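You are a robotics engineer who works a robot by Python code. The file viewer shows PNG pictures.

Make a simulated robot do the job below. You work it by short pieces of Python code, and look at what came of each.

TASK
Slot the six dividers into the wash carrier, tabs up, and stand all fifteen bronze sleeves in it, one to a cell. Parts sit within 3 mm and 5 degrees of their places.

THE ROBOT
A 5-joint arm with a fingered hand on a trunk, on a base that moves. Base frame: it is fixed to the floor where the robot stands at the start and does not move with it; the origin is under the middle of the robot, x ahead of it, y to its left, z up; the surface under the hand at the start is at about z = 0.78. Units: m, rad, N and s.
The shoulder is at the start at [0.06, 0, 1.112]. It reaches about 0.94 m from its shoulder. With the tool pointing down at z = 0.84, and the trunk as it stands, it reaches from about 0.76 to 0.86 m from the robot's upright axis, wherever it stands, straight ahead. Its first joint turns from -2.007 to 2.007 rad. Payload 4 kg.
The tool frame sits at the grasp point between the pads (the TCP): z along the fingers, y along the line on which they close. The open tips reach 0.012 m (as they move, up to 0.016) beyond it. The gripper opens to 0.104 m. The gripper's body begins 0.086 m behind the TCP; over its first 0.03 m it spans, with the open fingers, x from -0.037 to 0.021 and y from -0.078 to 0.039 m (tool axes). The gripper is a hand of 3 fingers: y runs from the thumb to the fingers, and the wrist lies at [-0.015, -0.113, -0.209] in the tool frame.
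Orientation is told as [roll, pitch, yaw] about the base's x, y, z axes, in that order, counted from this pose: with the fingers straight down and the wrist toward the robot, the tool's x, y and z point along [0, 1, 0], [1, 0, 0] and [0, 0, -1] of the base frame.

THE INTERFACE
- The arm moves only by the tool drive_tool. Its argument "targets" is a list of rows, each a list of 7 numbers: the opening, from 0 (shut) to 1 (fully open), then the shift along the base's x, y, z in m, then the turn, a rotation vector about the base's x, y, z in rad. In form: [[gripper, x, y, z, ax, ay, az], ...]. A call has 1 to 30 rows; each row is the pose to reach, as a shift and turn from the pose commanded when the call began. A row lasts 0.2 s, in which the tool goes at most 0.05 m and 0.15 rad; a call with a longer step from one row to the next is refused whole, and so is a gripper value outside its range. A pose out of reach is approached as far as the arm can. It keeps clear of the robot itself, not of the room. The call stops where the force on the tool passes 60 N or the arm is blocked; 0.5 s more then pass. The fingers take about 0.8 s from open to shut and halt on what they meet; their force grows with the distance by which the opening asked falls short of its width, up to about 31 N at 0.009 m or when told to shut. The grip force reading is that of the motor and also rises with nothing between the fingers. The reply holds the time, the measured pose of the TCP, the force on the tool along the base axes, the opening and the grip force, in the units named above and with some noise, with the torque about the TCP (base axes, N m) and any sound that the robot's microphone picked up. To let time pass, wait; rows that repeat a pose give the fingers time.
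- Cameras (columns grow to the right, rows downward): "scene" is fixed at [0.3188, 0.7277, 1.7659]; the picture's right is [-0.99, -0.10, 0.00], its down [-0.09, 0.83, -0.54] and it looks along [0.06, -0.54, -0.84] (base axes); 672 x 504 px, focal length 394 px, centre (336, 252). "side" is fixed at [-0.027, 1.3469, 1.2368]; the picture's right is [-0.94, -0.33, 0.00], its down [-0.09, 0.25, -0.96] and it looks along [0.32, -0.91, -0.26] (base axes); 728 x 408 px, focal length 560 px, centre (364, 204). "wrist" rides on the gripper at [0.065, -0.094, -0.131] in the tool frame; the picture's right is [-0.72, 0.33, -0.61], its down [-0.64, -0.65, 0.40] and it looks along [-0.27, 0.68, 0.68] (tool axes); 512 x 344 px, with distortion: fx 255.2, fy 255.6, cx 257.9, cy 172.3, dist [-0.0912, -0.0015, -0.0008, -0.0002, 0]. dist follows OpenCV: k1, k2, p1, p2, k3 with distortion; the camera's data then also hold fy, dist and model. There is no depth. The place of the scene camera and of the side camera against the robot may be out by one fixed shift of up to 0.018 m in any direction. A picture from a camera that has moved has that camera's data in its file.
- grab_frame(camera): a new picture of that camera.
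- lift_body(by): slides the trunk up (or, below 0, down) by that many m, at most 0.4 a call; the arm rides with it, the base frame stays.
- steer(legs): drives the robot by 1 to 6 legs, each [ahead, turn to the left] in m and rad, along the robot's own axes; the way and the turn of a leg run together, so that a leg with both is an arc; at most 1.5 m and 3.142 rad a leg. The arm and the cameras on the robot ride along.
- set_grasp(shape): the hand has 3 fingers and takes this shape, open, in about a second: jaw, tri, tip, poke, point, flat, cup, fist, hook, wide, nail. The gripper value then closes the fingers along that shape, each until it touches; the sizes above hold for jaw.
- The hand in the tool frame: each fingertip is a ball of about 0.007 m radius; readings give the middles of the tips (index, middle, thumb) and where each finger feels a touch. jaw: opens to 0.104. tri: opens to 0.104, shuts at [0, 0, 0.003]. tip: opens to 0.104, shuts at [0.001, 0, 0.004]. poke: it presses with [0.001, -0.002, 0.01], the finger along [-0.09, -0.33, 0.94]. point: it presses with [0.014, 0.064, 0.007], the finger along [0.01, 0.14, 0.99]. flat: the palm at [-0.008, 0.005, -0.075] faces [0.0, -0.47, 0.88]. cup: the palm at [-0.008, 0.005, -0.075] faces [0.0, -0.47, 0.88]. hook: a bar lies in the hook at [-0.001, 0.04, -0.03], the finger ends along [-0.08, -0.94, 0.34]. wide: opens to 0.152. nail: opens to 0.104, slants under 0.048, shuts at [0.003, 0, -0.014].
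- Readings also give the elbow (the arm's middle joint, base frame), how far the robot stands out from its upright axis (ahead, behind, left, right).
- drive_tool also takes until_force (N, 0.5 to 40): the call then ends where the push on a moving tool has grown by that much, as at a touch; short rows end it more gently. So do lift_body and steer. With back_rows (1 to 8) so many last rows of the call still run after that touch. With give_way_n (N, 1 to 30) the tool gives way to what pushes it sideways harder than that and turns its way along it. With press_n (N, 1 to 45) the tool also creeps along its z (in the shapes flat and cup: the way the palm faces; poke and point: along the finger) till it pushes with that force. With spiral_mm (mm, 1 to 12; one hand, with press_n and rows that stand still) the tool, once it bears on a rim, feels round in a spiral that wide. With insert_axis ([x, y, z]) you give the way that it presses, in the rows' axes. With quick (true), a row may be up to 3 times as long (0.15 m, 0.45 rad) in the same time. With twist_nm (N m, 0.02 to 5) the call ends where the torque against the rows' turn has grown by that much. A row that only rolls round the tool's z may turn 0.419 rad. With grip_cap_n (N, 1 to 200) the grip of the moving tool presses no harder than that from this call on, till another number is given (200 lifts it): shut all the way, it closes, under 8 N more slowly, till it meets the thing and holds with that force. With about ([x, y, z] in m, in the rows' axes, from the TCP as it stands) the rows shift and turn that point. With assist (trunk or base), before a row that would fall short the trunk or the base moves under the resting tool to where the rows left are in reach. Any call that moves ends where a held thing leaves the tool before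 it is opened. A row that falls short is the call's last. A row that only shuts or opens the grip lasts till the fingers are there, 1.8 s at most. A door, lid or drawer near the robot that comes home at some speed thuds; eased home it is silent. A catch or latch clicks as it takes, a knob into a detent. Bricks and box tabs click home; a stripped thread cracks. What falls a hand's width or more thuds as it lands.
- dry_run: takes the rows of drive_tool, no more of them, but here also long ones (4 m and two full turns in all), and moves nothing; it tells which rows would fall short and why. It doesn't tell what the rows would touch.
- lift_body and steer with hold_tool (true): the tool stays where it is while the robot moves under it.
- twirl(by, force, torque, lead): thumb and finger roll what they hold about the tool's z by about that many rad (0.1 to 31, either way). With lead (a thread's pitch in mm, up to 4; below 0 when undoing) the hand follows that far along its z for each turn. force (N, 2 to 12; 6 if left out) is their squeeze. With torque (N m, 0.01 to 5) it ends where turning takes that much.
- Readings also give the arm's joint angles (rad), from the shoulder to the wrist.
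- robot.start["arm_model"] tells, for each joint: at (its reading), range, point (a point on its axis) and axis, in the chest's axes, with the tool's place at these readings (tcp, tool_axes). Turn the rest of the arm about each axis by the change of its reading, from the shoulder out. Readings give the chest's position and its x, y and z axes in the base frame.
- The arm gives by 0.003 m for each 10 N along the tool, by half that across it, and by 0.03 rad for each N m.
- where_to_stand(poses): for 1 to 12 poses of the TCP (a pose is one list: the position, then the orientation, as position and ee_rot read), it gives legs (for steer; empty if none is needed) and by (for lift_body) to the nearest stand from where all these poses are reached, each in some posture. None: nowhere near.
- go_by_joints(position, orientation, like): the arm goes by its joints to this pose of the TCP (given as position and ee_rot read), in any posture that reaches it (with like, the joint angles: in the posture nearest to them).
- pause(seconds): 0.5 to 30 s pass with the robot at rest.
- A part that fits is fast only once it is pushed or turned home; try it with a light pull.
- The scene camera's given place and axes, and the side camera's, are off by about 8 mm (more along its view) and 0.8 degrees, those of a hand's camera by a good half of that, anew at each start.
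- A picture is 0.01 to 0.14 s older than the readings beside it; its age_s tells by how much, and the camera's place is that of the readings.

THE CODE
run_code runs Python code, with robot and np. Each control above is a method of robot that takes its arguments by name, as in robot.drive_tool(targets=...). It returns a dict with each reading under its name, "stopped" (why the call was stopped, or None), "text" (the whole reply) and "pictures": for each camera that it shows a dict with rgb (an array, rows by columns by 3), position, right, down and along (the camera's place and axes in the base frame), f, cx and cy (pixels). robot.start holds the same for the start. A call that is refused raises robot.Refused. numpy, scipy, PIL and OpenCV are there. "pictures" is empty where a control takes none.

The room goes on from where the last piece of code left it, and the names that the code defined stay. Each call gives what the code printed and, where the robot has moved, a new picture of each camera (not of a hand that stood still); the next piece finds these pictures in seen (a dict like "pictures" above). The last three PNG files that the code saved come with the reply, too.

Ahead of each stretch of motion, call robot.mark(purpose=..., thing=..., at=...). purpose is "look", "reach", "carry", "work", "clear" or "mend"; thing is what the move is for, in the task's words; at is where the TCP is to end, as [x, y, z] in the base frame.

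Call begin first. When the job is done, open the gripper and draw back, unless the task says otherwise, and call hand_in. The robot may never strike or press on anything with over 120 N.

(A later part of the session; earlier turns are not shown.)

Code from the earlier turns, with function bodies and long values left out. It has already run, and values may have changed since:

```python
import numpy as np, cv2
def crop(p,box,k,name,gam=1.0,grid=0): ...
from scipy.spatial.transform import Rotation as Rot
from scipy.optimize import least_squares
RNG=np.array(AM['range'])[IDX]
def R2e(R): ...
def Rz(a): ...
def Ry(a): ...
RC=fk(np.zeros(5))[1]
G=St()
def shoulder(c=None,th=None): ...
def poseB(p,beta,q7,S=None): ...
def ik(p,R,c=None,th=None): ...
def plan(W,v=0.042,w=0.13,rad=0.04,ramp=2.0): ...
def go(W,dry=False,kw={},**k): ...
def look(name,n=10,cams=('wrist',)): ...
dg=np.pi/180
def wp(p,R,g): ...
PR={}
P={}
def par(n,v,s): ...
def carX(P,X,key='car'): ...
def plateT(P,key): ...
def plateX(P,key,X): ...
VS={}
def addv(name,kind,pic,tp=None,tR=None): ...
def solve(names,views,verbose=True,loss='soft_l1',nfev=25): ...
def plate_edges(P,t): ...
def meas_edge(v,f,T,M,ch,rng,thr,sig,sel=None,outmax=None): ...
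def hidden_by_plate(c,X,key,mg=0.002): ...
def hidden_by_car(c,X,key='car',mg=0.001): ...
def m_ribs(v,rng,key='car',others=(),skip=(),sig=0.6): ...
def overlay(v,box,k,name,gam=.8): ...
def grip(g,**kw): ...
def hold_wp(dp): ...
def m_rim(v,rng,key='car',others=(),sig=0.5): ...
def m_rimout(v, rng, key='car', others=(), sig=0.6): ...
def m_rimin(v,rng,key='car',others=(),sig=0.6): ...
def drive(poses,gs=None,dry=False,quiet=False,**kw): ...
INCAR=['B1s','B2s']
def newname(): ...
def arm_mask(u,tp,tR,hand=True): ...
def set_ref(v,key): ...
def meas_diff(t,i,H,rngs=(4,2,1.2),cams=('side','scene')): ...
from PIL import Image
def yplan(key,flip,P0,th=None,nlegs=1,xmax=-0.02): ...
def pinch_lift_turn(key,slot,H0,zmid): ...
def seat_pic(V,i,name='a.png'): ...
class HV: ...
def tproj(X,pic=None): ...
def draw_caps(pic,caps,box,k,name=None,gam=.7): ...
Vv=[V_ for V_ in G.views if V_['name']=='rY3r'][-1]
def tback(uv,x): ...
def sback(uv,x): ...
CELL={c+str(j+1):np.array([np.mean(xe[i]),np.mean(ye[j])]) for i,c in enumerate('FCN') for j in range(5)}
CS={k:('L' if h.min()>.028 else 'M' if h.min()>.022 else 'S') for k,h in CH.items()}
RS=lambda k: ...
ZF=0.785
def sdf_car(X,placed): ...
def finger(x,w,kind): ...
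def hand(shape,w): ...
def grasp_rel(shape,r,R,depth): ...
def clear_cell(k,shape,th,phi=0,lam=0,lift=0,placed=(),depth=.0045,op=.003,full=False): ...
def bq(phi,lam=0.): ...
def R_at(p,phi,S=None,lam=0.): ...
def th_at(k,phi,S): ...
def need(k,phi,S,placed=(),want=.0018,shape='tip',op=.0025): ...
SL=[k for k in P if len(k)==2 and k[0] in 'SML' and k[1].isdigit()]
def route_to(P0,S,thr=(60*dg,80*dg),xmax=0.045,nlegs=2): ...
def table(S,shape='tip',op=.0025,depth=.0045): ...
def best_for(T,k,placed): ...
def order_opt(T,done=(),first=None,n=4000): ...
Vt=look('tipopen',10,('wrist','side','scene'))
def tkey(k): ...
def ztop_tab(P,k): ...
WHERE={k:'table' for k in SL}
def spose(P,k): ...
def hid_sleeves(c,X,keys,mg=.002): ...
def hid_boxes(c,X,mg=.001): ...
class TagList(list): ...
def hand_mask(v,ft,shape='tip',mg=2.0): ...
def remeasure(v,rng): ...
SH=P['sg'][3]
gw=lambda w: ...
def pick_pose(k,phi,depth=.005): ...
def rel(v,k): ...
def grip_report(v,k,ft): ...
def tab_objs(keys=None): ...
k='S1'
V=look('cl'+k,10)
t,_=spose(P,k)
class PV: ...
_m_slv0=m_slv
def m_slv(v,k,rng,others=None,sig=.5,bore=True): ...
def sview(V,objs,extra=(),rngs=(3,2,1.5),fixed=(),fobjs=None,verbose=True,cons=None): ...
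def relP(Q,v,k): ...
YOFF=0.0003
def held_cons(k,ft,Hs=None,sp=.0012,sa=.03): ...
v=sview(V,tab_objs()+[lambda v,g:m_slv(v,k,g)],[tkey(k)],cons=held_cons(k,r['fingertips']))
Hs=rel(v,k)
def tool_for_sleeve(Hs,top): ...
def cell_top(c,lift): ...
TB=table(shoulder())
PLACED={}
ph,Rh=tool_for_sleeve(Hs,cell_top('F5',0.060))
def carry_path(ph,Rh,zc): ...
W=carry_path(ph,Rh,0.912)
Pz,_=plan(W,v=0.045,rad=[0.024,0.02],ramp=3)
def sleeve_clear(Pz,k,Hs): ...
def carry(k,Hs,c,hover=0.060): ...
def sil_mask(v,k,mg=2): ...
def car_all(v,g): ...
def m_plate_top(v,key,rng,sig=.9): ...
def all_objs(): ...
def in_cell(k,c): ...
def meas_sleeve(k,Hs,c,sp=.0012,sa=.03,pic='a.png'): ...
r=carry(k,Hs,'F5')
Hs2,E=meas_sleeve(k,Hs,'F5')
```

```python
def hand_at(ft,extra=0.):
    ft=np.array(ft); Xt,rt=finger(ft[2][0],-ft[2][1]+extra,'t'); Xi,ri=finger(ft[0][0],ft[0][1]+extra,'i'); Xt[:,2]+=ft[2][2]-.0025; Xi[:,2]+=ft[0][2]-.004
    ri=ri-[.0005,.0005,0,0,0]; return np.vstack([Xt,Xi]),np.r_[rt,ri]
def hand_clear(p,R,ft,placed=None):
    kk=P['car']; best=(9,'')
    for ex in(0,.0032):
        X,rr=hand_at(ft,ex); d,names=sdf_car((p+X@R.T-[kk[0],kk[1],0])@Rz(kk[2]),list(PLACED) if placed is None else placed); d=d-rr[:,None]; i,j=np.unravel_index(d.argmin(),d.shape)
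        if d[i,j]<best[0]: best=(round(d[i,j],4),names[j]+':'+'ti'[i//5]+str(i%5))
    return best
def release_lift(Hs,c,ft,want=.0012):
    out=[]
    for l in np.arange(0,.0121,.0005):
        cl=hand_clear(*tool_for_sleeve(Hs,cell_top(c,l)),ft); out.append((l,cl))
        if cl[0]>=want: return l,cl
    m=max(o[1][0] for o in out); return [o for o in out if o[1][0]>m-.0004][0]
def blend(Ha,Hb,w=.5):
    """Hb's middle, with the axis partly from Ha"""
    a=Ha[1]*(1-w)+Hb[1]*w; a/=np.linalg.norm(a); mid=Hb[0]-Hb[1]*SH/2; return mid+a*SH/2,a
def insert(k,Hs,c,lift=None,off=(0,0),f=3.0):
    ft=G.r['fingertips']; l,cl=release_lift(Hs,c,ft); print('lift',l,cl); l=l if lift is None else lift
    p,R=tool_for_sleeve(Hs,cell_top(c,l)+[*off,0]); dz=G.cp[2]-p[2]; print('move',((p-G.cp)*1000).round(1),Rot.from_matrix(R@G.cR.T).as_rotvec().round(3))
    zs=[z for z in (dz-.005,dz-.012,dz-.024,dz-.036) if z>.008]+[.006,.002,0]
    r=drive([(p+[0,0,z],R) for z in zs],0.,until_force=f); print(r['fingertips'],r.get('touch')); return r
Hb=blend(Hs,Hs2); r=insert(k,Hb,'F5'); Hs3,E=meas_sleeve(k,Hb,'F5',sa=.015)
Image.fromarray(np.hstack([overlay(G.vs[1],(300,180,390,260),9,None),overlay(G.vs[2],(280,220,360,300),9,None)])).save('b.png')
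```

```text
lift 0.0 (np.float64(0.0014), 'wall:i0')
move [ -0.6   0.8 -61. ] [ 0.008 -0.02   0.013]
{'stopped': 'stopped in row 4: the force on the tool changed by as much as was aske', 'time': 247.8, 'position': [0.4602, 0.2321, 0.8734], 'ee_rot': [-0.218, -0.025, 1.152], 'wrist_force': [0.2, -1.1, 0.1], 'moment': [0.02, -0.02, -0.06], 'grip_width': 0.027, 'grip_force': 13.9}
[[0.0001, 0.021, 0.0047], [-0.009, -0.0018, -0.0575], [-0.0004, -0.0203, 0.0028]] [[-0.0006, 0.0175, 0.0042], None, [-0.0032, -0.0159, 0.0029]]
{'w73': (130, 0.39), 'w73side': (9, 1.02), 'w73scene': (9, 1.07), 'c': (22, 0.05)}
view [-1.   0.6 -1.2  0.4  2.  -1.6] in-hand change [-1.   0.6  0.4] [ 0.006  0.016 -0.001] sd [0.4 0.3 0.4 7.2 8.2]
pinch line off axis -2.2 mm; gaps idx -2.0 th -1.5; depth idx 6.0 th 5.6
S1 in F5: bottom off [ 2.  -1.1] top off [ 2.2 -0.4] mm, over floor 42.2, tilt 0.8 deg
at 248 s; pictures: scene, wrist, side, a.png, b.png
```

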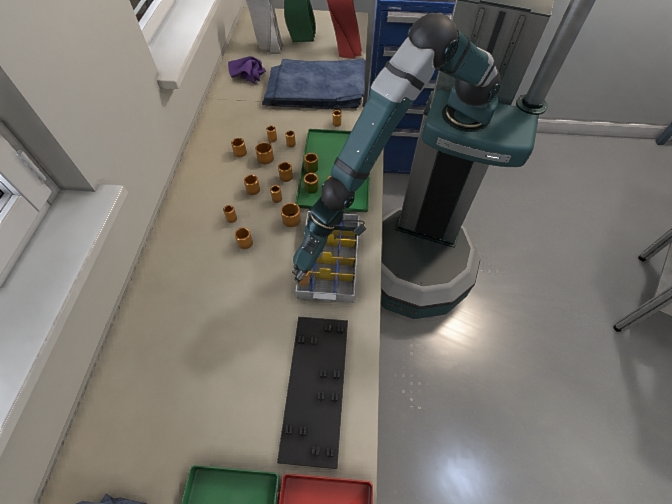

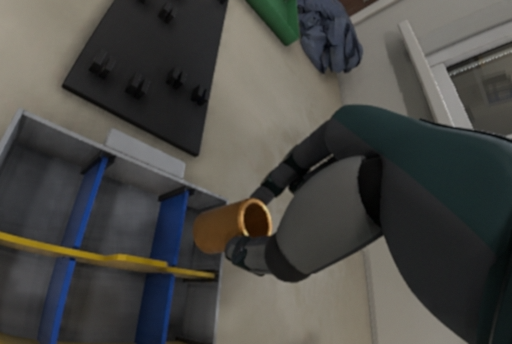

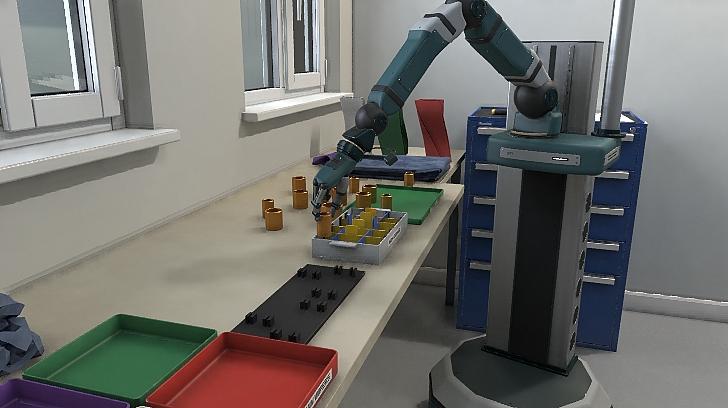

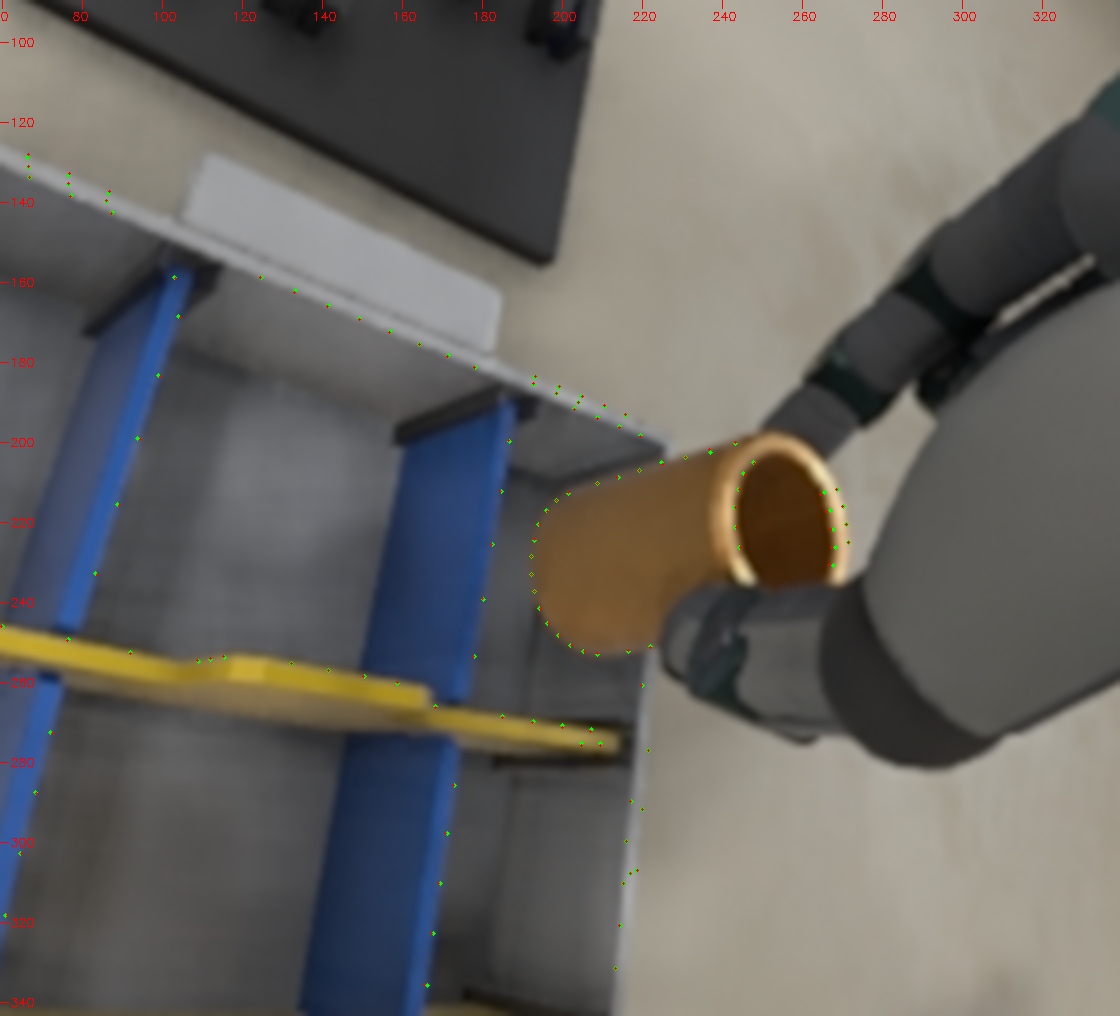

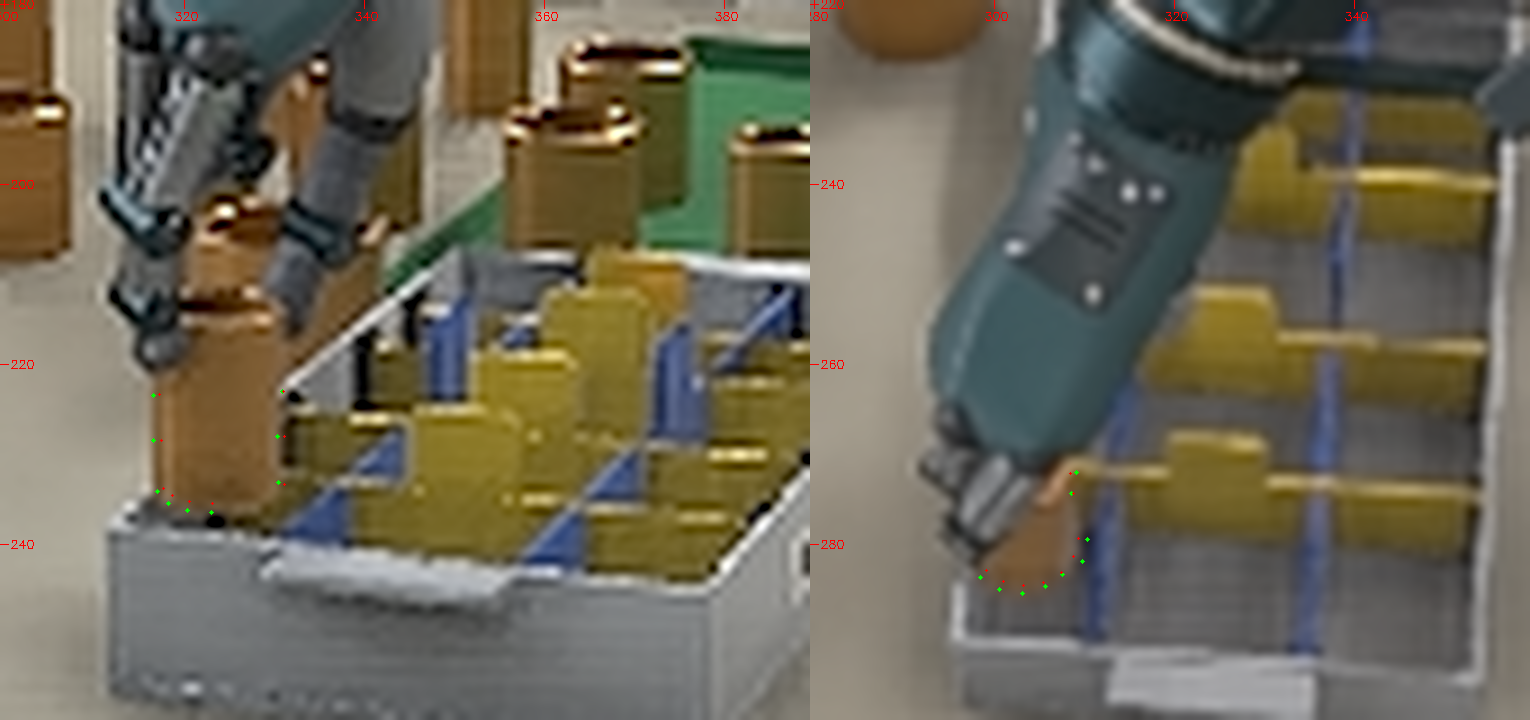

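```python
Wv=[u for n,u in VS.items() if u.kind=='wrist' and n[0]=='w' and sum(len(m[1]) for m in u.meas)>90 and int(n[1:])>=15]
A=np.vstack([np.c_[u.tR,np.eye(3)] for u in Wv]); b=np.concatenate([P['v'+u.name][:3] for u in Wv])
x,*_=np.linalg.lstsq(np.vstack([A,np.eye(6)*.3]),np.r_[b,np.zeros(6)],rcond=None); print(len(Wv),(x*1000).round(2),(b-A@x).std()*1000,b.std()*1000)
def draw_tips(u,v,ft,box,k_):
    a=crop(u.pic,box,k_,None,gam=.7); tp,tR=v.tool(P); c,M=u.cam(P)
    for f_ in np.array(ft)[[0,2]]:
        X=tp+tR@f_; uv=u.proj(P,X)[0]; cv2.circle(a,tuple(((uv-box[:2]+.5)*k_).astype(int).tolist()),int(.0066/((X-c)@M[2])*u.pic['f']*k_),(255,0,0),1)
    return a
ims=[draw_tips(VS[n+'side'],VS[n],ft,box,20) for n,ft,box in [('w72',G.views[-2]['r']['fingertips'],(306,192,342,228)),('w73',G.views[-1]['r']['fingertips'],(306,196,342,232))]]
Image.fromarray(np.hstack(ims)).save('a.png')
u=addv('tmp2','side',Vt['side']); vv=addv('tmp3','wrist',Vt['wrist'],Vt['tp'],Vt['tR']); ft=[[0.0009,0.0581,0.0027],[0,0,0],[-0.0002,-0.0571,0.0012]]
u2=addv('tmp4','side',Vv['side'])
Image.fromarray(np.hstack([draw_tips(u,vv,ft,(322,190,372,230),16),draw_tips(u2,VS['w55'],Vv['r']['fingertips'],(262,250,312,290),16)])).save('b.png')
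```

```text
46 [-0.01  0.13 -0.09 -0.33  0.24  0.1 ] 0.6909791602596616 0.7335826094714735
at 248 s; pictures: a.png, b.png
```

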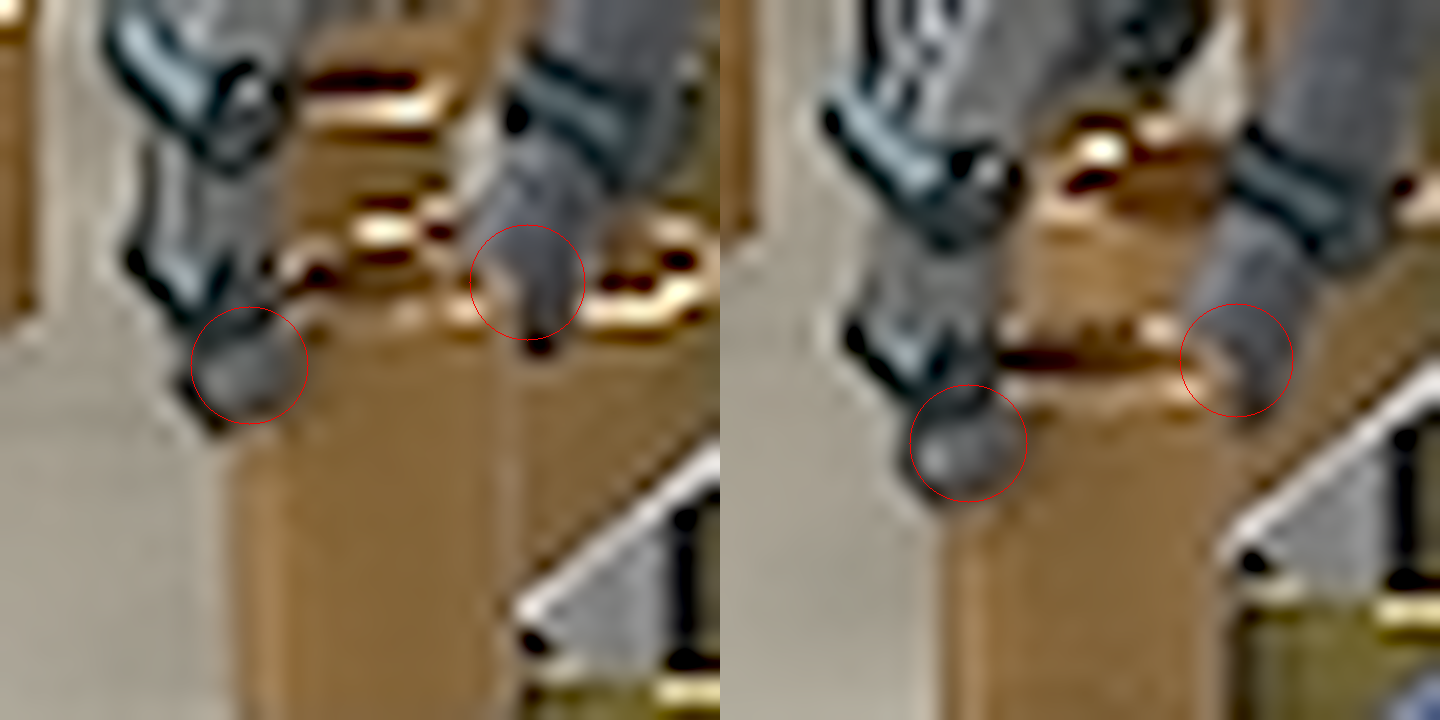

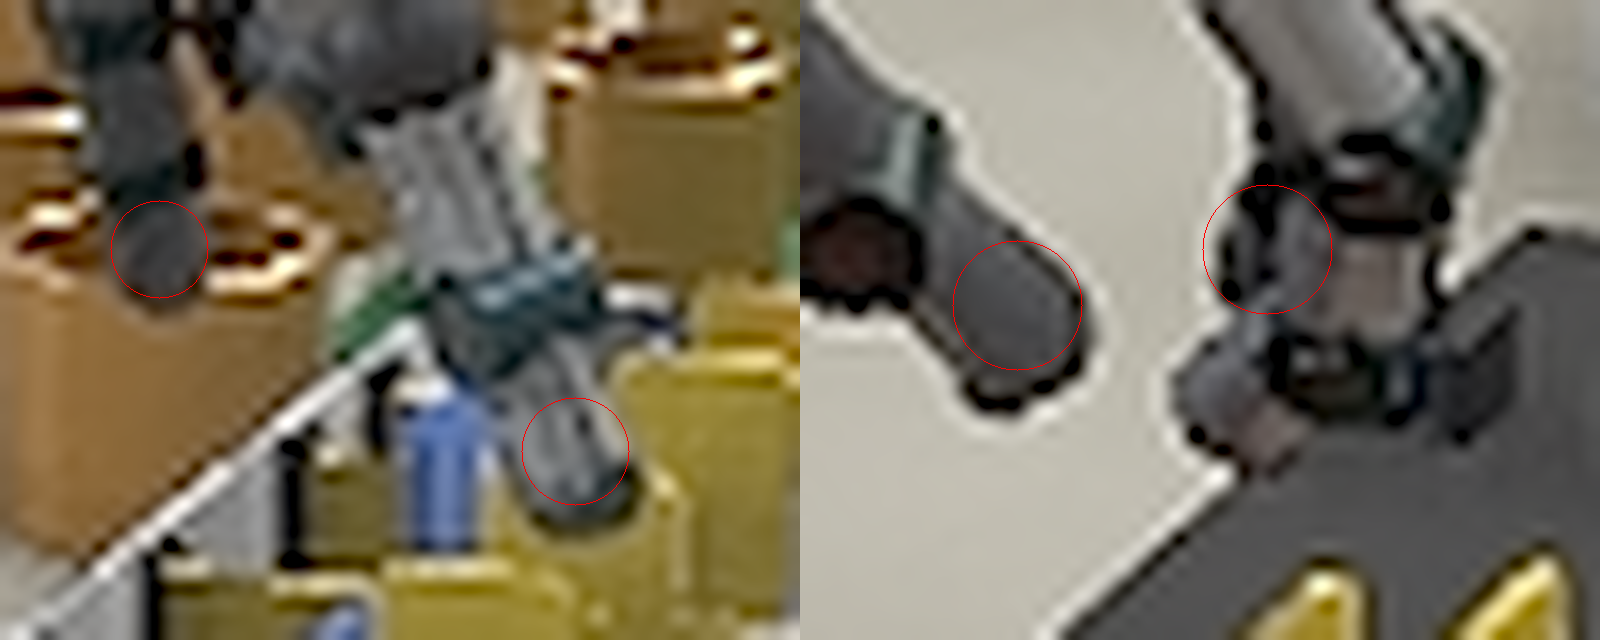

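```python
FT_OFF=np.array([-0.35,0.54,0.77])*0.0024
_held_cons,_grip_report,_hand_at=held_cons,grip_report,hand_at
def held_cons(k,ft,Hs=None,sp=.0012,sa=.03): return _held_cons(k,np.array(ft)+FT_OFF,Hs,sp,sa)
def grip_report(v,k,ft): return _grip_report(v,k,np.array(ft)+FT_OFF)
def hand_at(ft,extra=0.):
    X,rr=_hand_at(ft,extra); return X+FT_OFF,rr
Hb=(Hs3[0]+FT_OFF,Hs3[1]); Hs3,E=meas_sleeve(k,Hb,'F5',sa=.03)
def insert(k,Hs,c,lift=None,off=(0,0),f=3.0,up=None):
    ft=G.r['fingertips']; l,cl=release_lift(Hs,c,ft); print('lift',l,cl); l=l if lift is None else lift
    p,R=tool_for_sleeve(Hs,cell_top(c,l)+[*off,0]); dz=G.cp[2]-p[2]; print('move',((p-G.cp)*1000).round(1),Rot.from_matrix(R@G.cR.T).as_rotvec().round(3))
    zs=([] if up is None else [dz+up])+[z for z in (dz-.005,dz-.012,dz-.024,dz-.036) if z>.008]+[.006,.002,0]
    r=drive([(p+[0,0,z],R) for z in zs],0.,until_force=f); print(r['fingertips'],r.get('touch')); return r
robot.mark(purpose='mend',thing='bronze sleeve',at=list(map(float,tool_for_sleeve(Hs3,cell_top('F5',0.003))[0])))
r=insert(k,Hs3,'F5',up=0.001); Hs4,E=meas_sleeve(k,Hs3,'F5',sa=.015)
Image.fromarray(np.hstack([overlay(G.vs[1],(300,180,390,260),9,None),overlay(G.vs[2],(280,220,360,300),9,None)])).save('b.png')
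```

```text
{'w74': (129, 0.4), 'w74side': (10, 0.49), 'w74scene': (9, 0.72), 'c': (22, 0.17)}
view [-1.1  0.5 -1.2  0.3  1.9 -1.6] in-hand change [ 0.3 -0.1 -0.4] [-0.003  0.012  0.001] sd [0.4 0.3 0.4 7.9 9. ]
pinch line off axis -1.8 mm; gaps idx -1.8 th -1.7; depth idx 6.1 th 6.2
S1 in F5: bottom off [ 2.8 -0.8] top off [3.4 0.3] mm, over floor 41.1, tilt 1.5 deg
lift 0.0 (np.float64(0.0016), 'wall:i0')
move [ -3.4  -0.3 -41.1] [ 0.023 -0.012 -0.007]
{'stopped': 'stopped in row 7: the force on the tool changed by as much as was aske', 'time': 250.6, 'position': [0.455, 0.2331, 0.8352], 'ee_rot': [-0.222, -0.048, 1.155], 'wrist_force': [-0.3, -0.5, 0.5], 'moment': [-0.04, -0.04, -0.02], 'grip_width': 0.0261, 'grip_force': 13.9}
[[0.0001, 0.021, 0.0047], [-0.009, -0.0018, -0.0575], [-0.0004, -0.0203, 0.0028]] [[-0.0007, 0.0176, 0.0038], None, [-0.0013, -0.0164, 0.003]]
{'w75': (96, 0.37), 'w75side': (3, 0.33), 'c': (22, 0.02)}
view [-0.4  0.5  0.4  0.3  1.7 -0.9] in-hand change [ 0.2  0.2 -0.3] [-0.007 -0.011  0.001] sd [ 0.5  0.4  0.5 10.9 15. ]
pinch line off axis -1.5 mm; gaps idx -2.1 th -1.5; depth idx 6.6 th 6.3
S1 in F5: bottom off [-1.6  1.6] top off [-1.5  1.1] mm, over floor 2.2, tilt 0.6 deg
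at 251 s; pictures: scene, wrist, side, a.png, b.png
```

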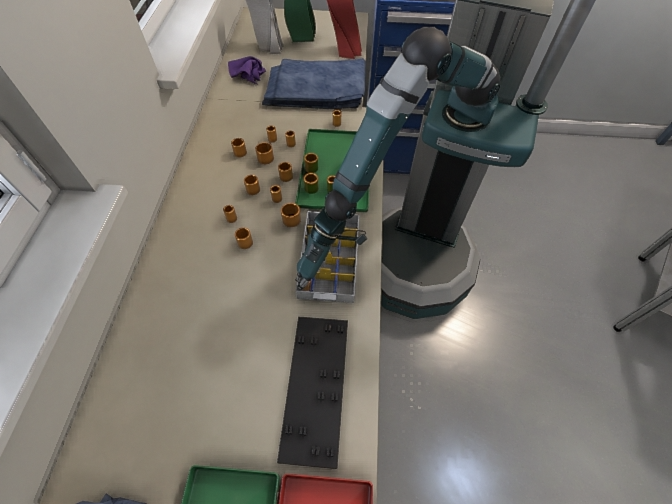

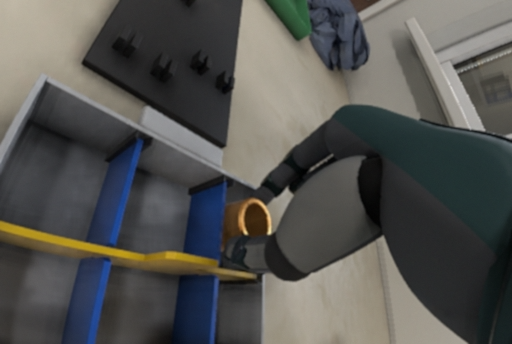

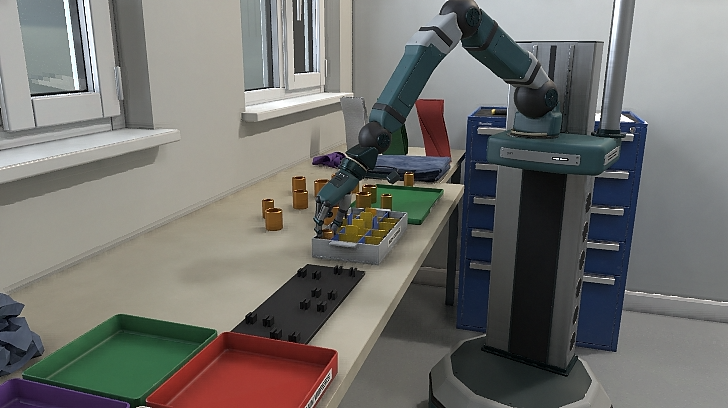

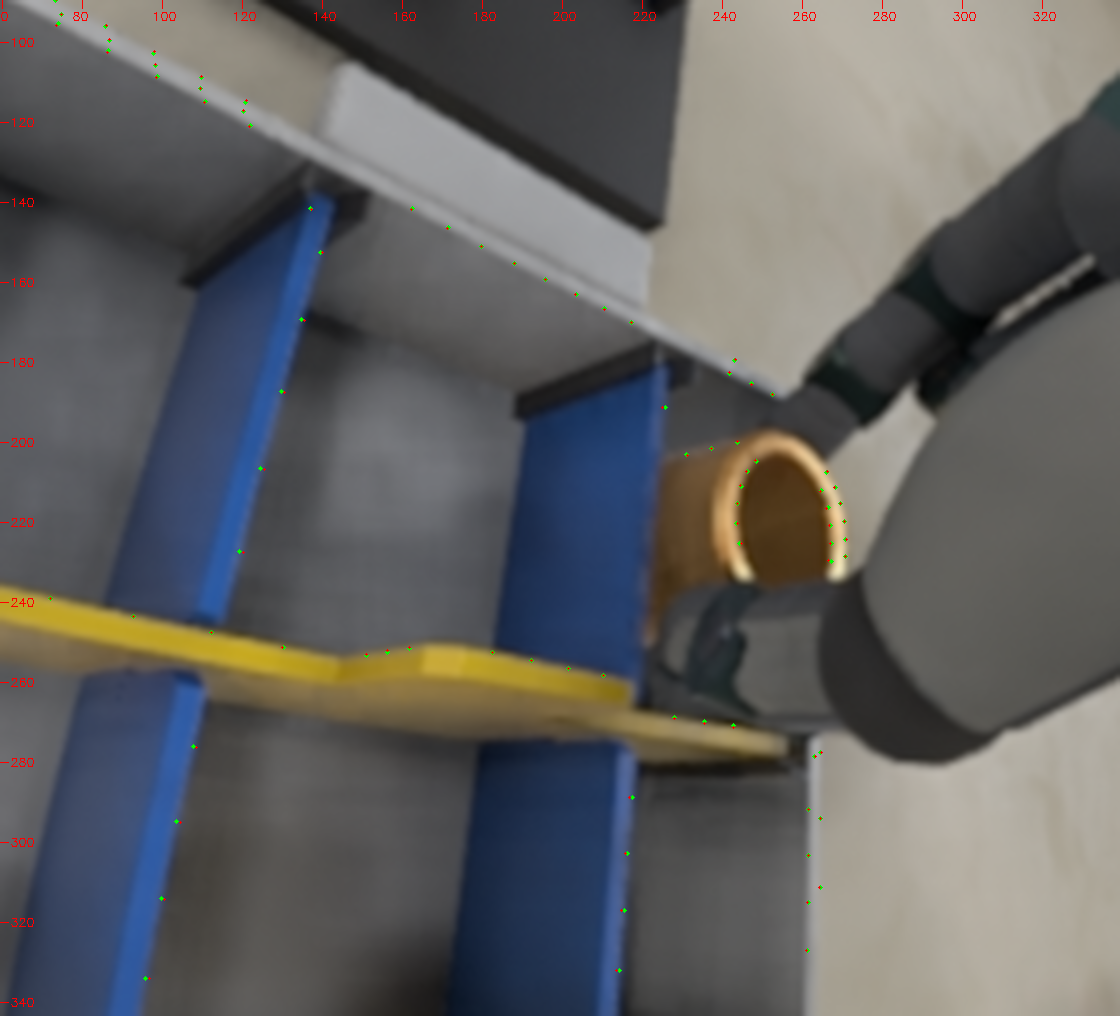

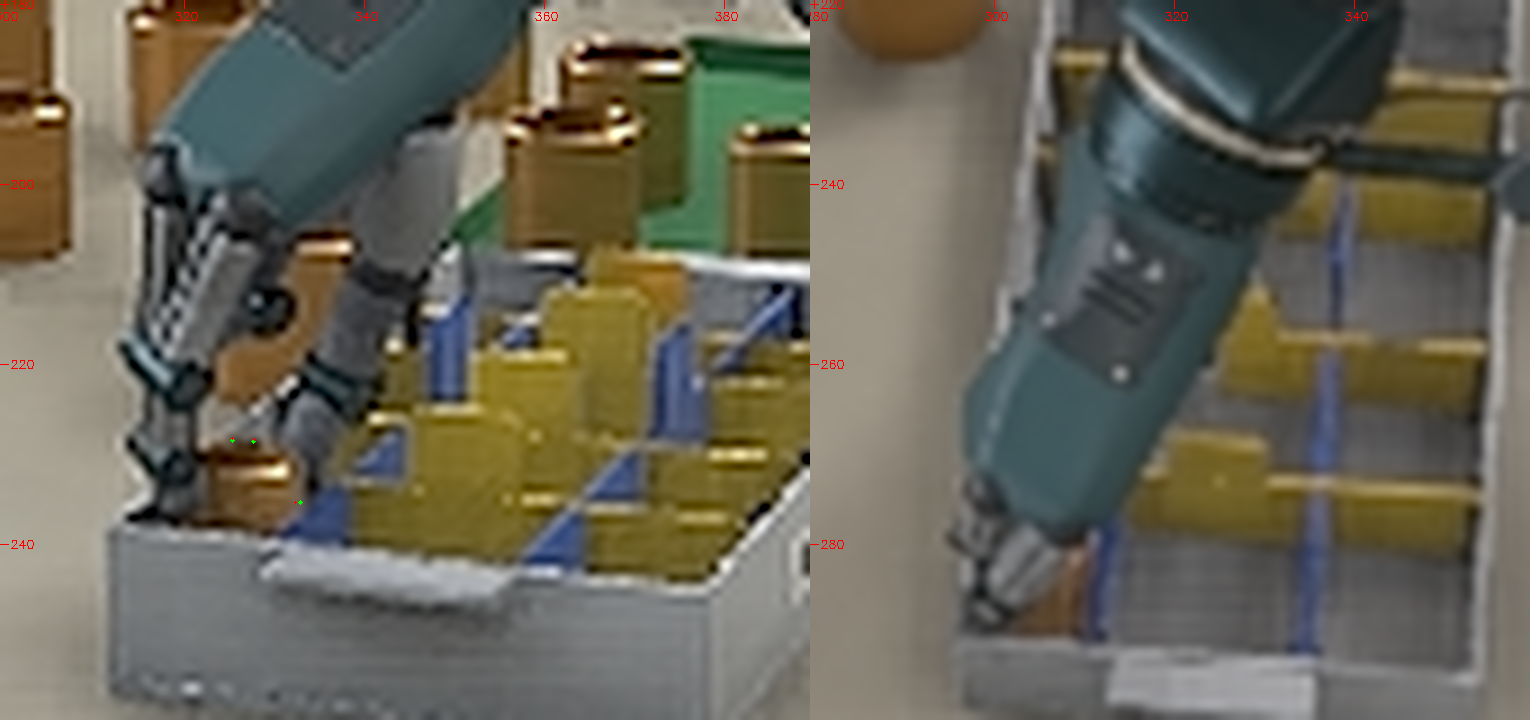

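```python
def hand(shape,w):
    X,rr=_hand_at([[.0005,w,.004],[0,0,0],[-.0002,-w,.003]]); return X,rr
def grasp_rel(shape,r,R,depth):
    w=r+.0057; C=np.array([.00015,YOFF,.0035]); T=np.array([[.0005,w,.004],[-.0002,-w,.003]]); p=-(R@C); p[2]=-depth-(T@R.T)[:,2].max(); return p,w
TB=table(shoulder(),op=.003,depth=.005)
ORDER=['F5','C5','N5','F4','C4','N4','F3','C3','N3','F2','C2','N2','F1','C1','N1']; PHI={}
for i,c in enumerate(ORDER):
    b=best_for(TB,c,ORDER[:i]); PHI[c]=b[1]; print(c,CS[c],'phi %d lift %d clear %.1f cost %.1f (alone %.1f)'%(round(b[1]/dg),round(b[2]*1000),b[3]*1000,b[0],best_for(TB,c,[])[0]))
def pick_pose(k,phi,depth=.005):
    t,_=spose(P,k); p=t.copy()
    for i in range(2): R=R_at(p,phi); p=t+grasp_rel('tip',RS(k),R,depth)[0]-R@FT_OFF
    return p,R_at(p,phi)
def world_clear(p,R,g,skip=()):
    w=(g*.104+.0145)/2; X,rr=hand('tip',w); X=np.vstack([X,[-.009,-.003,-.05],[-.012,.022,-.034]]); rr=np.r_[rr,.008,.01]; X=p+(X+FT_OFF)@R.T; kk=P['car']
    d,names=sdf_car((X-[kk[0],kk[1],0])@Rz(kk[2]),[c for c in PLACED if c not in skip]); d=d-rr[:,None]; best=(d.min(),names[d.min(0).argmin()])
    for q in SL:
        if WHERE[q]=='table' and q not in skip:
            t,_=spose(P,q); a=np.hypot(*(X[:,:2]-t[:2]).T)-RS(q); b=X[:,2]-t[2]; e=(np.hypot(np.maximum(a,0),np.maximum(b,0))+np.minimum(np.maximum(a,b),0)-rr).min()
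            if e<best[0]: best=(e,q)
    return round(float(best[0]),4),best[1]
for q in SL:
    if WHERE[q]=='table': print(q,[(f,world_clear(*pick_pose(q,f*dg),gw(2*RS(q)+.012),skip=[q])) for f in (-22,0,20)])
```

```text
F5 S phi -14 lift 1 clear 2.1 cost 2.0 (alone 2.0)
C5 L phi 16 lift 2 clear 2.6 cost 3.0 (alone 2.3)
N5 M phi 2 lift 4 clear 2.5 cost 4.3 (alone 4.3)
F4 S phi -24 lift 2 clear 2.2 cost 4.1 (alone 4.1)
C4 M phi 14 lift 0 clear 2.1 cost 1.0 (alone 1.0)
N4 M phi -8 lift 2 clear 2.2 cost 2.6 (alone 1.7)
F3 S phi -22 lift 5 clear 2.0 cost 6.9 (alone 6.9)
C3 L phi -2 lift 0 clear 2.0 cost 0.7 (alone 0.7)
N3 M phi -12 lift 2 clear 2.4 cost 2.8 (alone 1.9)
F2 S phi -18 lift 4 clear 2.2 cost 5.4 (alone 5.4)
C2 S phi 16 lift 2 clear 2.2 cost 3.1 (alone 1.4)
N2 S phi -10 lift 2 clear 2.4 cost 2.6 (alone 1.9)
F1 S phi -18 lift 5 clear 2.1 cost 6.4 (alone 6.4)
C1 M phi 8 lift 2 clear 2.6 cost 2.5 (alone 1.6)
N1 M phi -4 lift 5 clear 1.8 cost 6.2 (alone 6.2)
S2 [(-22, (0.1389, 'S4')), (0, (0.1623, 'S4')), (20, (0.1739, 'S4'))]
S3 [(-22, (0.0223, 'S4')), (0, (0.0197, 'S4')), (20, (0.0194, 'S4'))]
S4 [(-22, (0.0299, 'S3')), (0, (0.0162, 'S3')), (20, (0.0225, 'S3'))]
S5 [(-22, (0.0502, 'M2')), (0, (0.0364, 'M5')), (20, (0.0258, 'M5'))]
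S6 [(-22, (0.0254, 'M4')), (0, (0.0091, 'M4')), (20, (0.0088, 'M4'))]
S7 [(-22, (0.0645, 'M6')), (0, (0.0729, 'M6')), (20, (0.0612, 'M6'))]
M1 [(-22, (0.0299, 'L1')), (0, (0.0258, 'L1')), (20, (0.0246, 'L1'))]
M2 [(-22, (0.0248, 'M3')), (0, (0.0291, 'M3')), (20, (0.0359, 'M3'))]
M3 [(-22, (0.0265, 'M2')), (0, (0.0311, 'M2')), (20, (0.0464, 'M2'))]
M4 [(-22, (0.0209, 'S6')), (0, (0.0133, 'S6')), (20, (0.0112, 'S6'))]
M5 [(-22, (0.0488, 'S5')), (0, (0.0396, 'S5')), (20, (0.0327, 'S5'))]
M6 [(-22, (0.0757, 'S7')), (0, (0.0738, 'S7')), (20, (0.0534, 'S7'))]
L1 [(-22, (0.0406, 'M1')), (0, (0.0259, 'M1')), (20, (0.0294, 'M1'))]
L2 [(-22, (0.0297, 'wall')), (0, (0.0147, 'wall')), (20, (0.0038, 'wall'))]
at 251 s; pictures: none, as the robot has not moved
```

```python
JOB=[('S1','F5'),('L1','C5'),('M1','N5'),('S2','F4'),('M2','C4'),('M3','N4'),('S3','F3'),('L2','C3'),('M4','N3'),('S4','C2'),('S6','F2'),('S5','N2'),('M5','C1'),('S7','F1'),('M6','N1')]
for i,(q,c) in enumerate(JOB):
    b=best_for(TB,c,[c_ for _,c_ in JOB[:i]]); PHI[c]=b[1]
print({c:round(f/dg) for c,f in PHI.items()})
def let_go(k,c):
    robot.mark(purpose='clear',thing='bronze sleeve',at=list(map(float,G.cp+[0,0,.04])))
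    g=gw(2*RS(k)+.003); r=grip(g); PLACED[c]=k; t=P[tkey(k)]; par(tkey(k),[t[0],t[1],ZF+SH+.0003,0,0],[.002,.002,.0006,.01,.01]); WHERE[k]='placed'; return r
def reach(k,phi,c_old=None,depth=.005):
    pg,Rg=pick_pose(k,phi,depth); g=gw(2*RS(k)+.012); zc=0.888
    W=[hold_wp([0,0,zc-G.cp[2]]),wp(np.r_[pg[:2],zc],Rg,g),wp(pg+[0,0,.012],Rg,g),wp(pg,Rg,g)]; kw=dict(v=0.044,rad=[0.028,0.03,0.003],ramp=3)
    Pz,gs=plan(W,**kw); Pz=[(G.cp+[0,0,.005],G.cR)]+Pz[:-1]+[(pg+[0,0,.004],Rg),Pz[-1]]; gs=[G.g]+gs[:-1]+[g,g]
    if Pz[-3][0][2]<pg[2]+.006: del Pz[-2]; del gs[-2]
    Q=np.array([ik(p,R)[0] for p,R in Pz]); cl=[world_clear(p,R,g_,skip=[c_old] if p[2]<.85 else []) for (p,R),g_ in zip(Pz,gs)]
    print(len(Pz),'rows; clear',[(round(c_[0]*1000),c_[1]) for c_ in cl if c_[0]<.012],'elbow',Q[:,2].max().round(2))
    assert (Q>RNG[:,0]).all() and (Q<RNG[:,1]).all() and min(c_[0] for c_ in cl[2:])>.0015
    robot.mark(purpose='reach',thing='bronze sleeve',at=list(map(float,pg)))
    r=drive(Pz,gs); print(r['fingertips'],r.get('touch')); return r
def fit_placed(V,keys,verbose=True):
    """placed sleeves and the carrier in the two fixed cameras"""
    vs=[]; par('car3',P['car'],[.002,.002,.01])
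    for c in('side','scene'):
        u=addv('pl'+c,c,V[c]); arm_mask(u,V['tp'],V['tR']); u.objs=[lambda v,g,k=k:m_slv(v,k,g) for k in keys]; vs.append(u)
    for g in(2,1.5,1.2):
        for u in vs: remeasure(u,g)
        solve([tkey(k) for k in keys],vs,loss='cauchy',nfev=5,verbose=verbose and g==1.2)
    inv={k:c for c,k in PLACED.items()}
    for k in keys: in_cell(k,inv[k])
    return vs
def meas_pick(k,pic='a.png'):
    V=look('at'+k,10,('wrist','side','scene')); pg=G.cp.copy(); PR[k]=(P[k].copy(),np.array([.001,.001]))
    v=sview(V,tab_objs(),[k]); print('view',(P['v'+v.name]*1000).round(1),'eb',P['eb'+v.name],'sleeve',((P[k]-PR[k][0])*1000).round(1),'landing',((v.tool(P)[0]-pg)*1000).round(1))
    o=grip_report(v,k,V['r']['fingertips']); G.cp,G.cR=v.tool(P); G.V=V; G.v=v
    if pic: overlay(v,(130,120,350,320),5,pic)
    return o
r=let_go('S1','F5')
k,c=JOB[1]; r=reach(k,PHI[c],'F5'); o=meas_pick(k)
vs=fit_placed(G.V,['S1']); Image.fromarray(np.hstack([overlay(vs[0],(300,190,420,270),8,None),overlay(vs[1],(280,220,370,300),8,None)])).save('b.png')
```

```text
{'F5': -14, 'C5': 16, 'N5': 2, 'F4': -24, 'C4': 14, 'N4': -8, 'F3': -22, 'C3': -2, 'N3': -12, 'F2': -18, 'C2': 18, 'N2': -10, 'F1': -18, 'C1': 10, 'N1': -4}
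{'stopped': None, 'time': 251.4, 'position': [0.4552, 0.233, 0.835], 'ee_rot': [-0.222, -0.048, 1.155], 'wrist_force': [0.6, -0.2, -0.4], 'moment': [-0.01, -0.01, 0.01], 'grip_width': 0.0341, 'grip_force': 0.1, 'fingertips': [[0.0004, 0.0255, 0.0037], [-0.009, -0.0018, -0.0575], [-0.0008, -0.0237, 0.0032]]}
{'mean force': [-0.25, 0.35, 0.01]}
19 rows; clear [(6, 'wall'), (9, 'L1'), (6, 'L1'), (6, 'L1')] elbow 1.97
{'stopped': None, 'time': 255.4, 'position': [0.6742, -0.259, 0.8281], 'ee_rot': [0.277, 0.002, -0.382], 'wrist_force': [0.0, 0.0, 0.5], 'moment': [0.0, 0.01, 0.0], 'grip_width': 0.0673, 'grip_force': 0.1}
[[-0.0003, 0.0415, 0.0041], [-0.0092, -0.0037, -0.0476], [0.0, -0.0415, 0.0032]] None
{'w76': (148, 0.54)}
view [ 0.3 -1.   1.4  1.2  0.9  2. ] eb [0.0005] sleeve [0.  0.3] landing [ 1.3 -2.4  0.2]
pinch line off axis 2.3 mm; gaps idx 8.7 th 4.9; depth idx 6.1 th 4.7
{'plside': (11, 0.62), 'plscene': (14, 0.52)}
S1 in F5: bottom off [-1.3 -0.1] top off [-1.4 -0. ] mm, over floor 1.1, tilt 0.1 deg
at 255 s; pictures: scene, wrist, side, a.png, b.png
```

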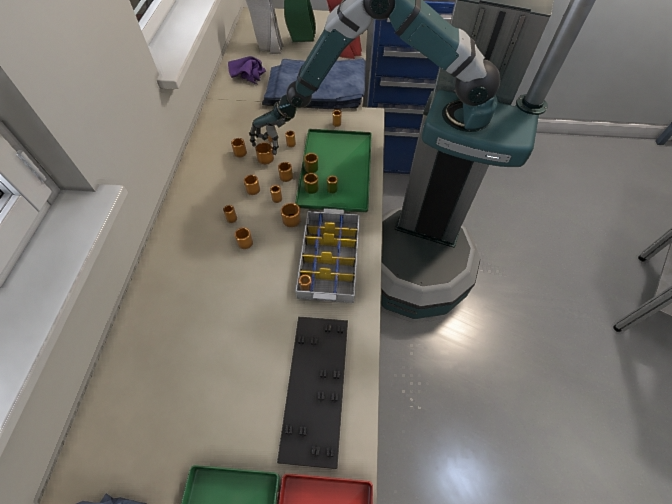

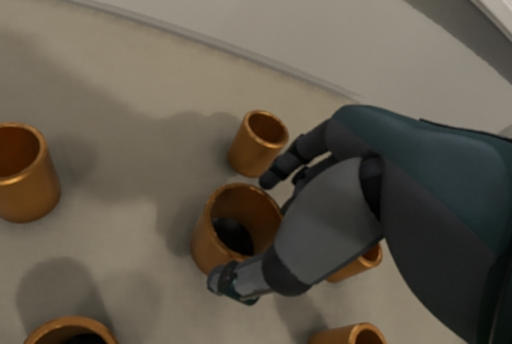

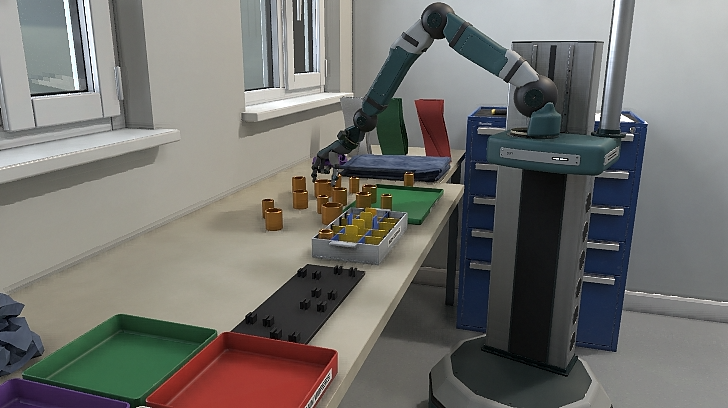

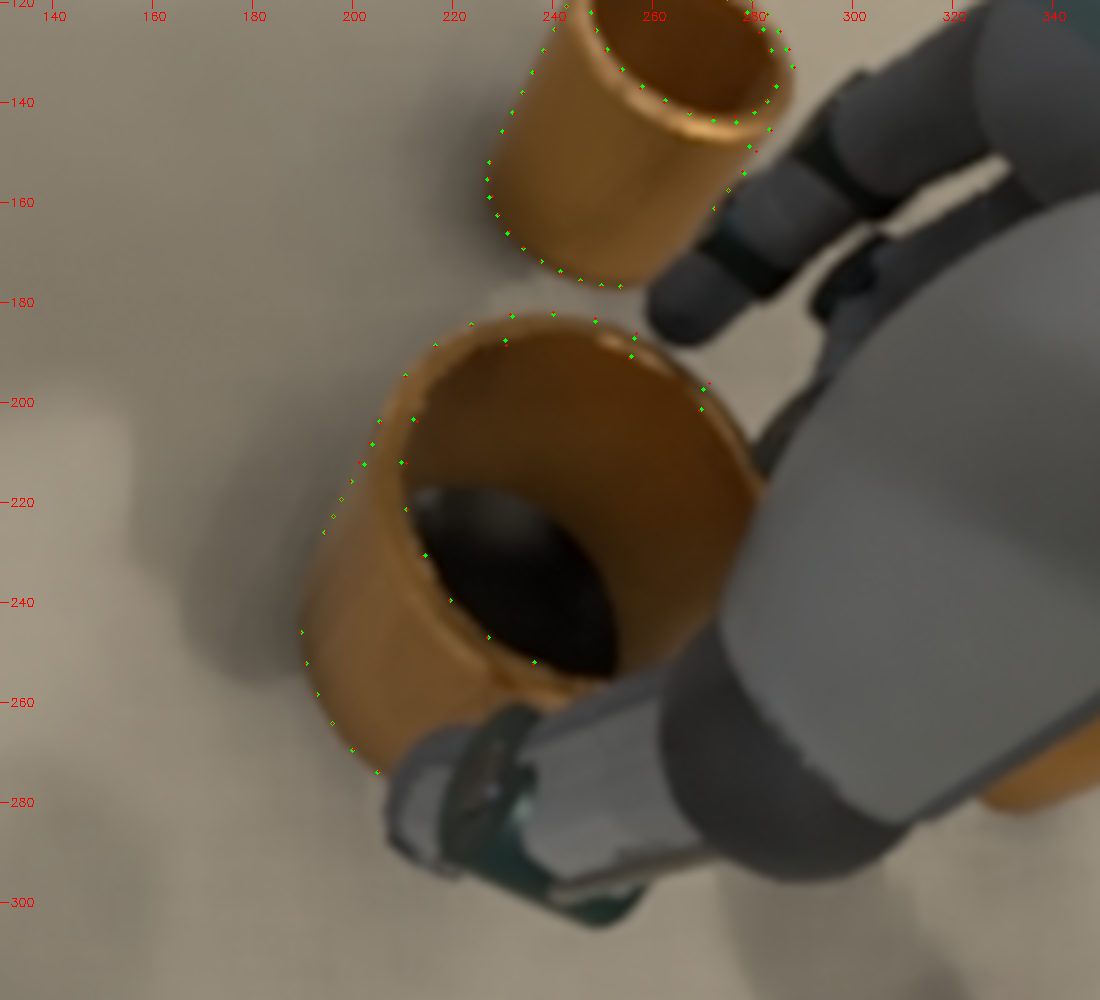

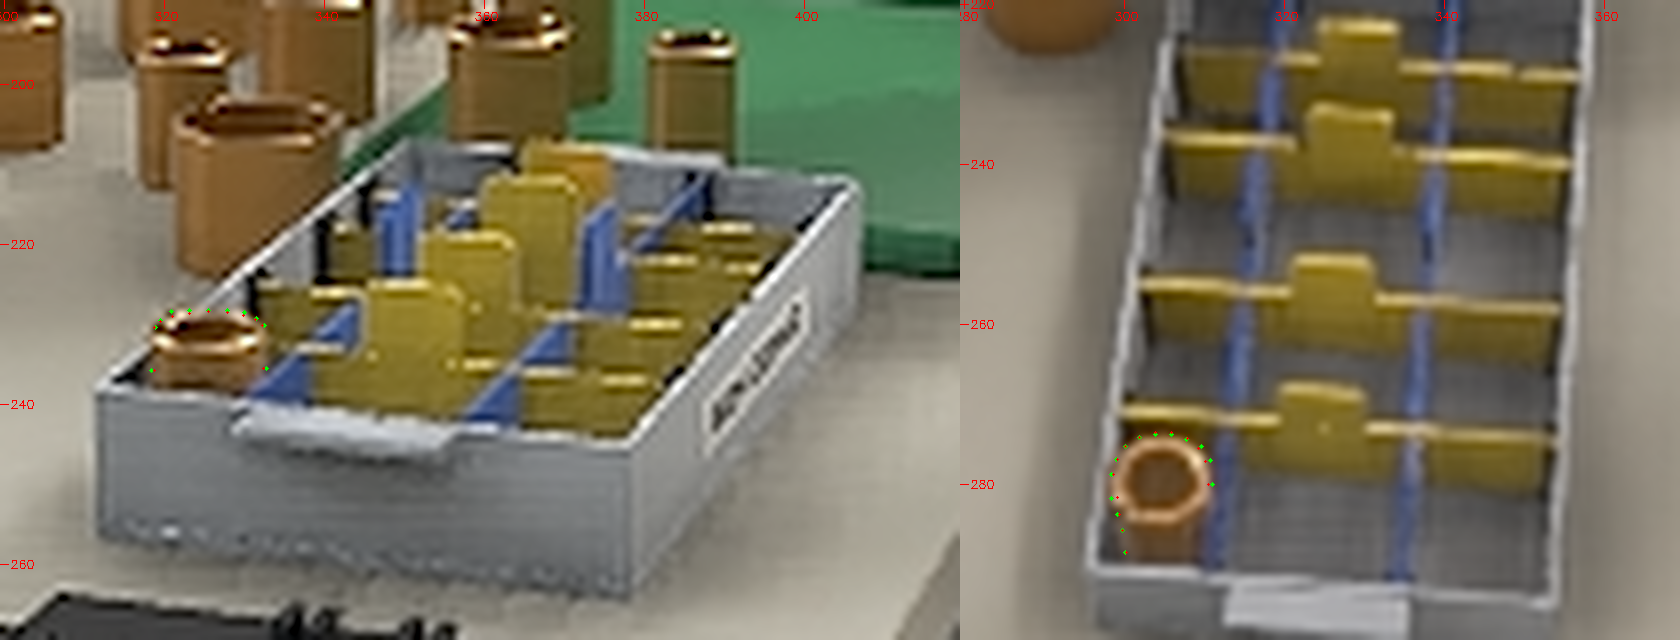

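```python
CAP={'S':14,'M':16,'L':19}
def close_on(k,o,depth=.0052,gain=.8):
    lat,gap,dep=o; R=G.cR; y=R[:,1]*[1,1,0]; y/=np.linalg.norm(y); x=np.array([-y[1],y[0],0])
    d=x*lat+y*((gap[1]-gap[0])/2-YOFF)+np.array([0,0,dep.min()-depth]); need_=abs(lat)>.0014 or abs(d@y)>.0022 or not(.0042<dep.min()<.0066)
    print('correction',(d*1000).round(1),'used' if need_ else 'not needed')
    if need_: r=drive([(G.cp+gain*d,G.cR),(G.cp+gain*d,G.cR)],[G.g,0.],grip_cap_n=CAP[k[0]]); print(r['fingertips'],r.get('touch'))
    else: r=grip(0.0,grip_cap_n=CAP[k[0]])
    V=look('cl'+k,10); t,_=spose(P,k); WHERE[k]='free'; par(tkey(k),np.r_[t,0,0],[.003,.003,.0005,.012,.012]); cmd=G.cp.copy()
    v=sview(V,tab_objs()+[lambda v,g:m_slv(v,k,g)],[tkey(k)],cons=held_cons(k,r['fingertips'])); print('view',(P['v'+v.name]*1000).round(1),'eb',P['eb'+v.name],'moved',((P[tkey(k)]-PR[tkey(k)][0])*1000).round(1),'landing',((v.tool(P)[0]-cmd)*1000).round(1))
    o=grip_report(v,k,r['fingertips']); G.cp,G.cR=v.tool(P); G.v=v; overlay(v,(130,120,350,320),5,'c.png'); return rel(v,k),o
Hs,o2=close_on(k,o); print(Hs)
```

```text
correction [-1.2  2.9 -0.5] used
{'stopped': None, 'time': 257.1, 'position': [0.673, -0.257, 0.8277], 'ee_rot': [0.279, 0.002, -0.381], 'wrist_force': [0.3, -0.9, 0.1], 'moment': [0.0, 0.06, 0.02], 'grip_width': 0.0491, 'grip_force': 19.6}
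[[0.0, 0.0314, 0.0035], [-0.009, -0.0042, -0.0518], [0.0006, -0.0333, 0.004]] [[0.0, 0.0268, 0.0037], None, [0.0005, -0.0286, 0.0036]]
{'w77': (148, 0.49), 'c': (18, 0.19)}
view [ 0.2 -1.   1.   2.   0.2  2.1] eb [0.0004] moved [-0.7  0.6 -0.3 11.1  0.5] landing [ 0.1 -0.1 -0.1]
pinch line off axis 0.4 mm; gaps idx -2.1 th -2.7; depth idx 5.3 th 5.8
(array([0.0014, 0.0001, 0.0004]), array([ 0.2804,  0.004 , -0.9599]))
at 257 s; pictures: scene, wrist, side, c.png
```

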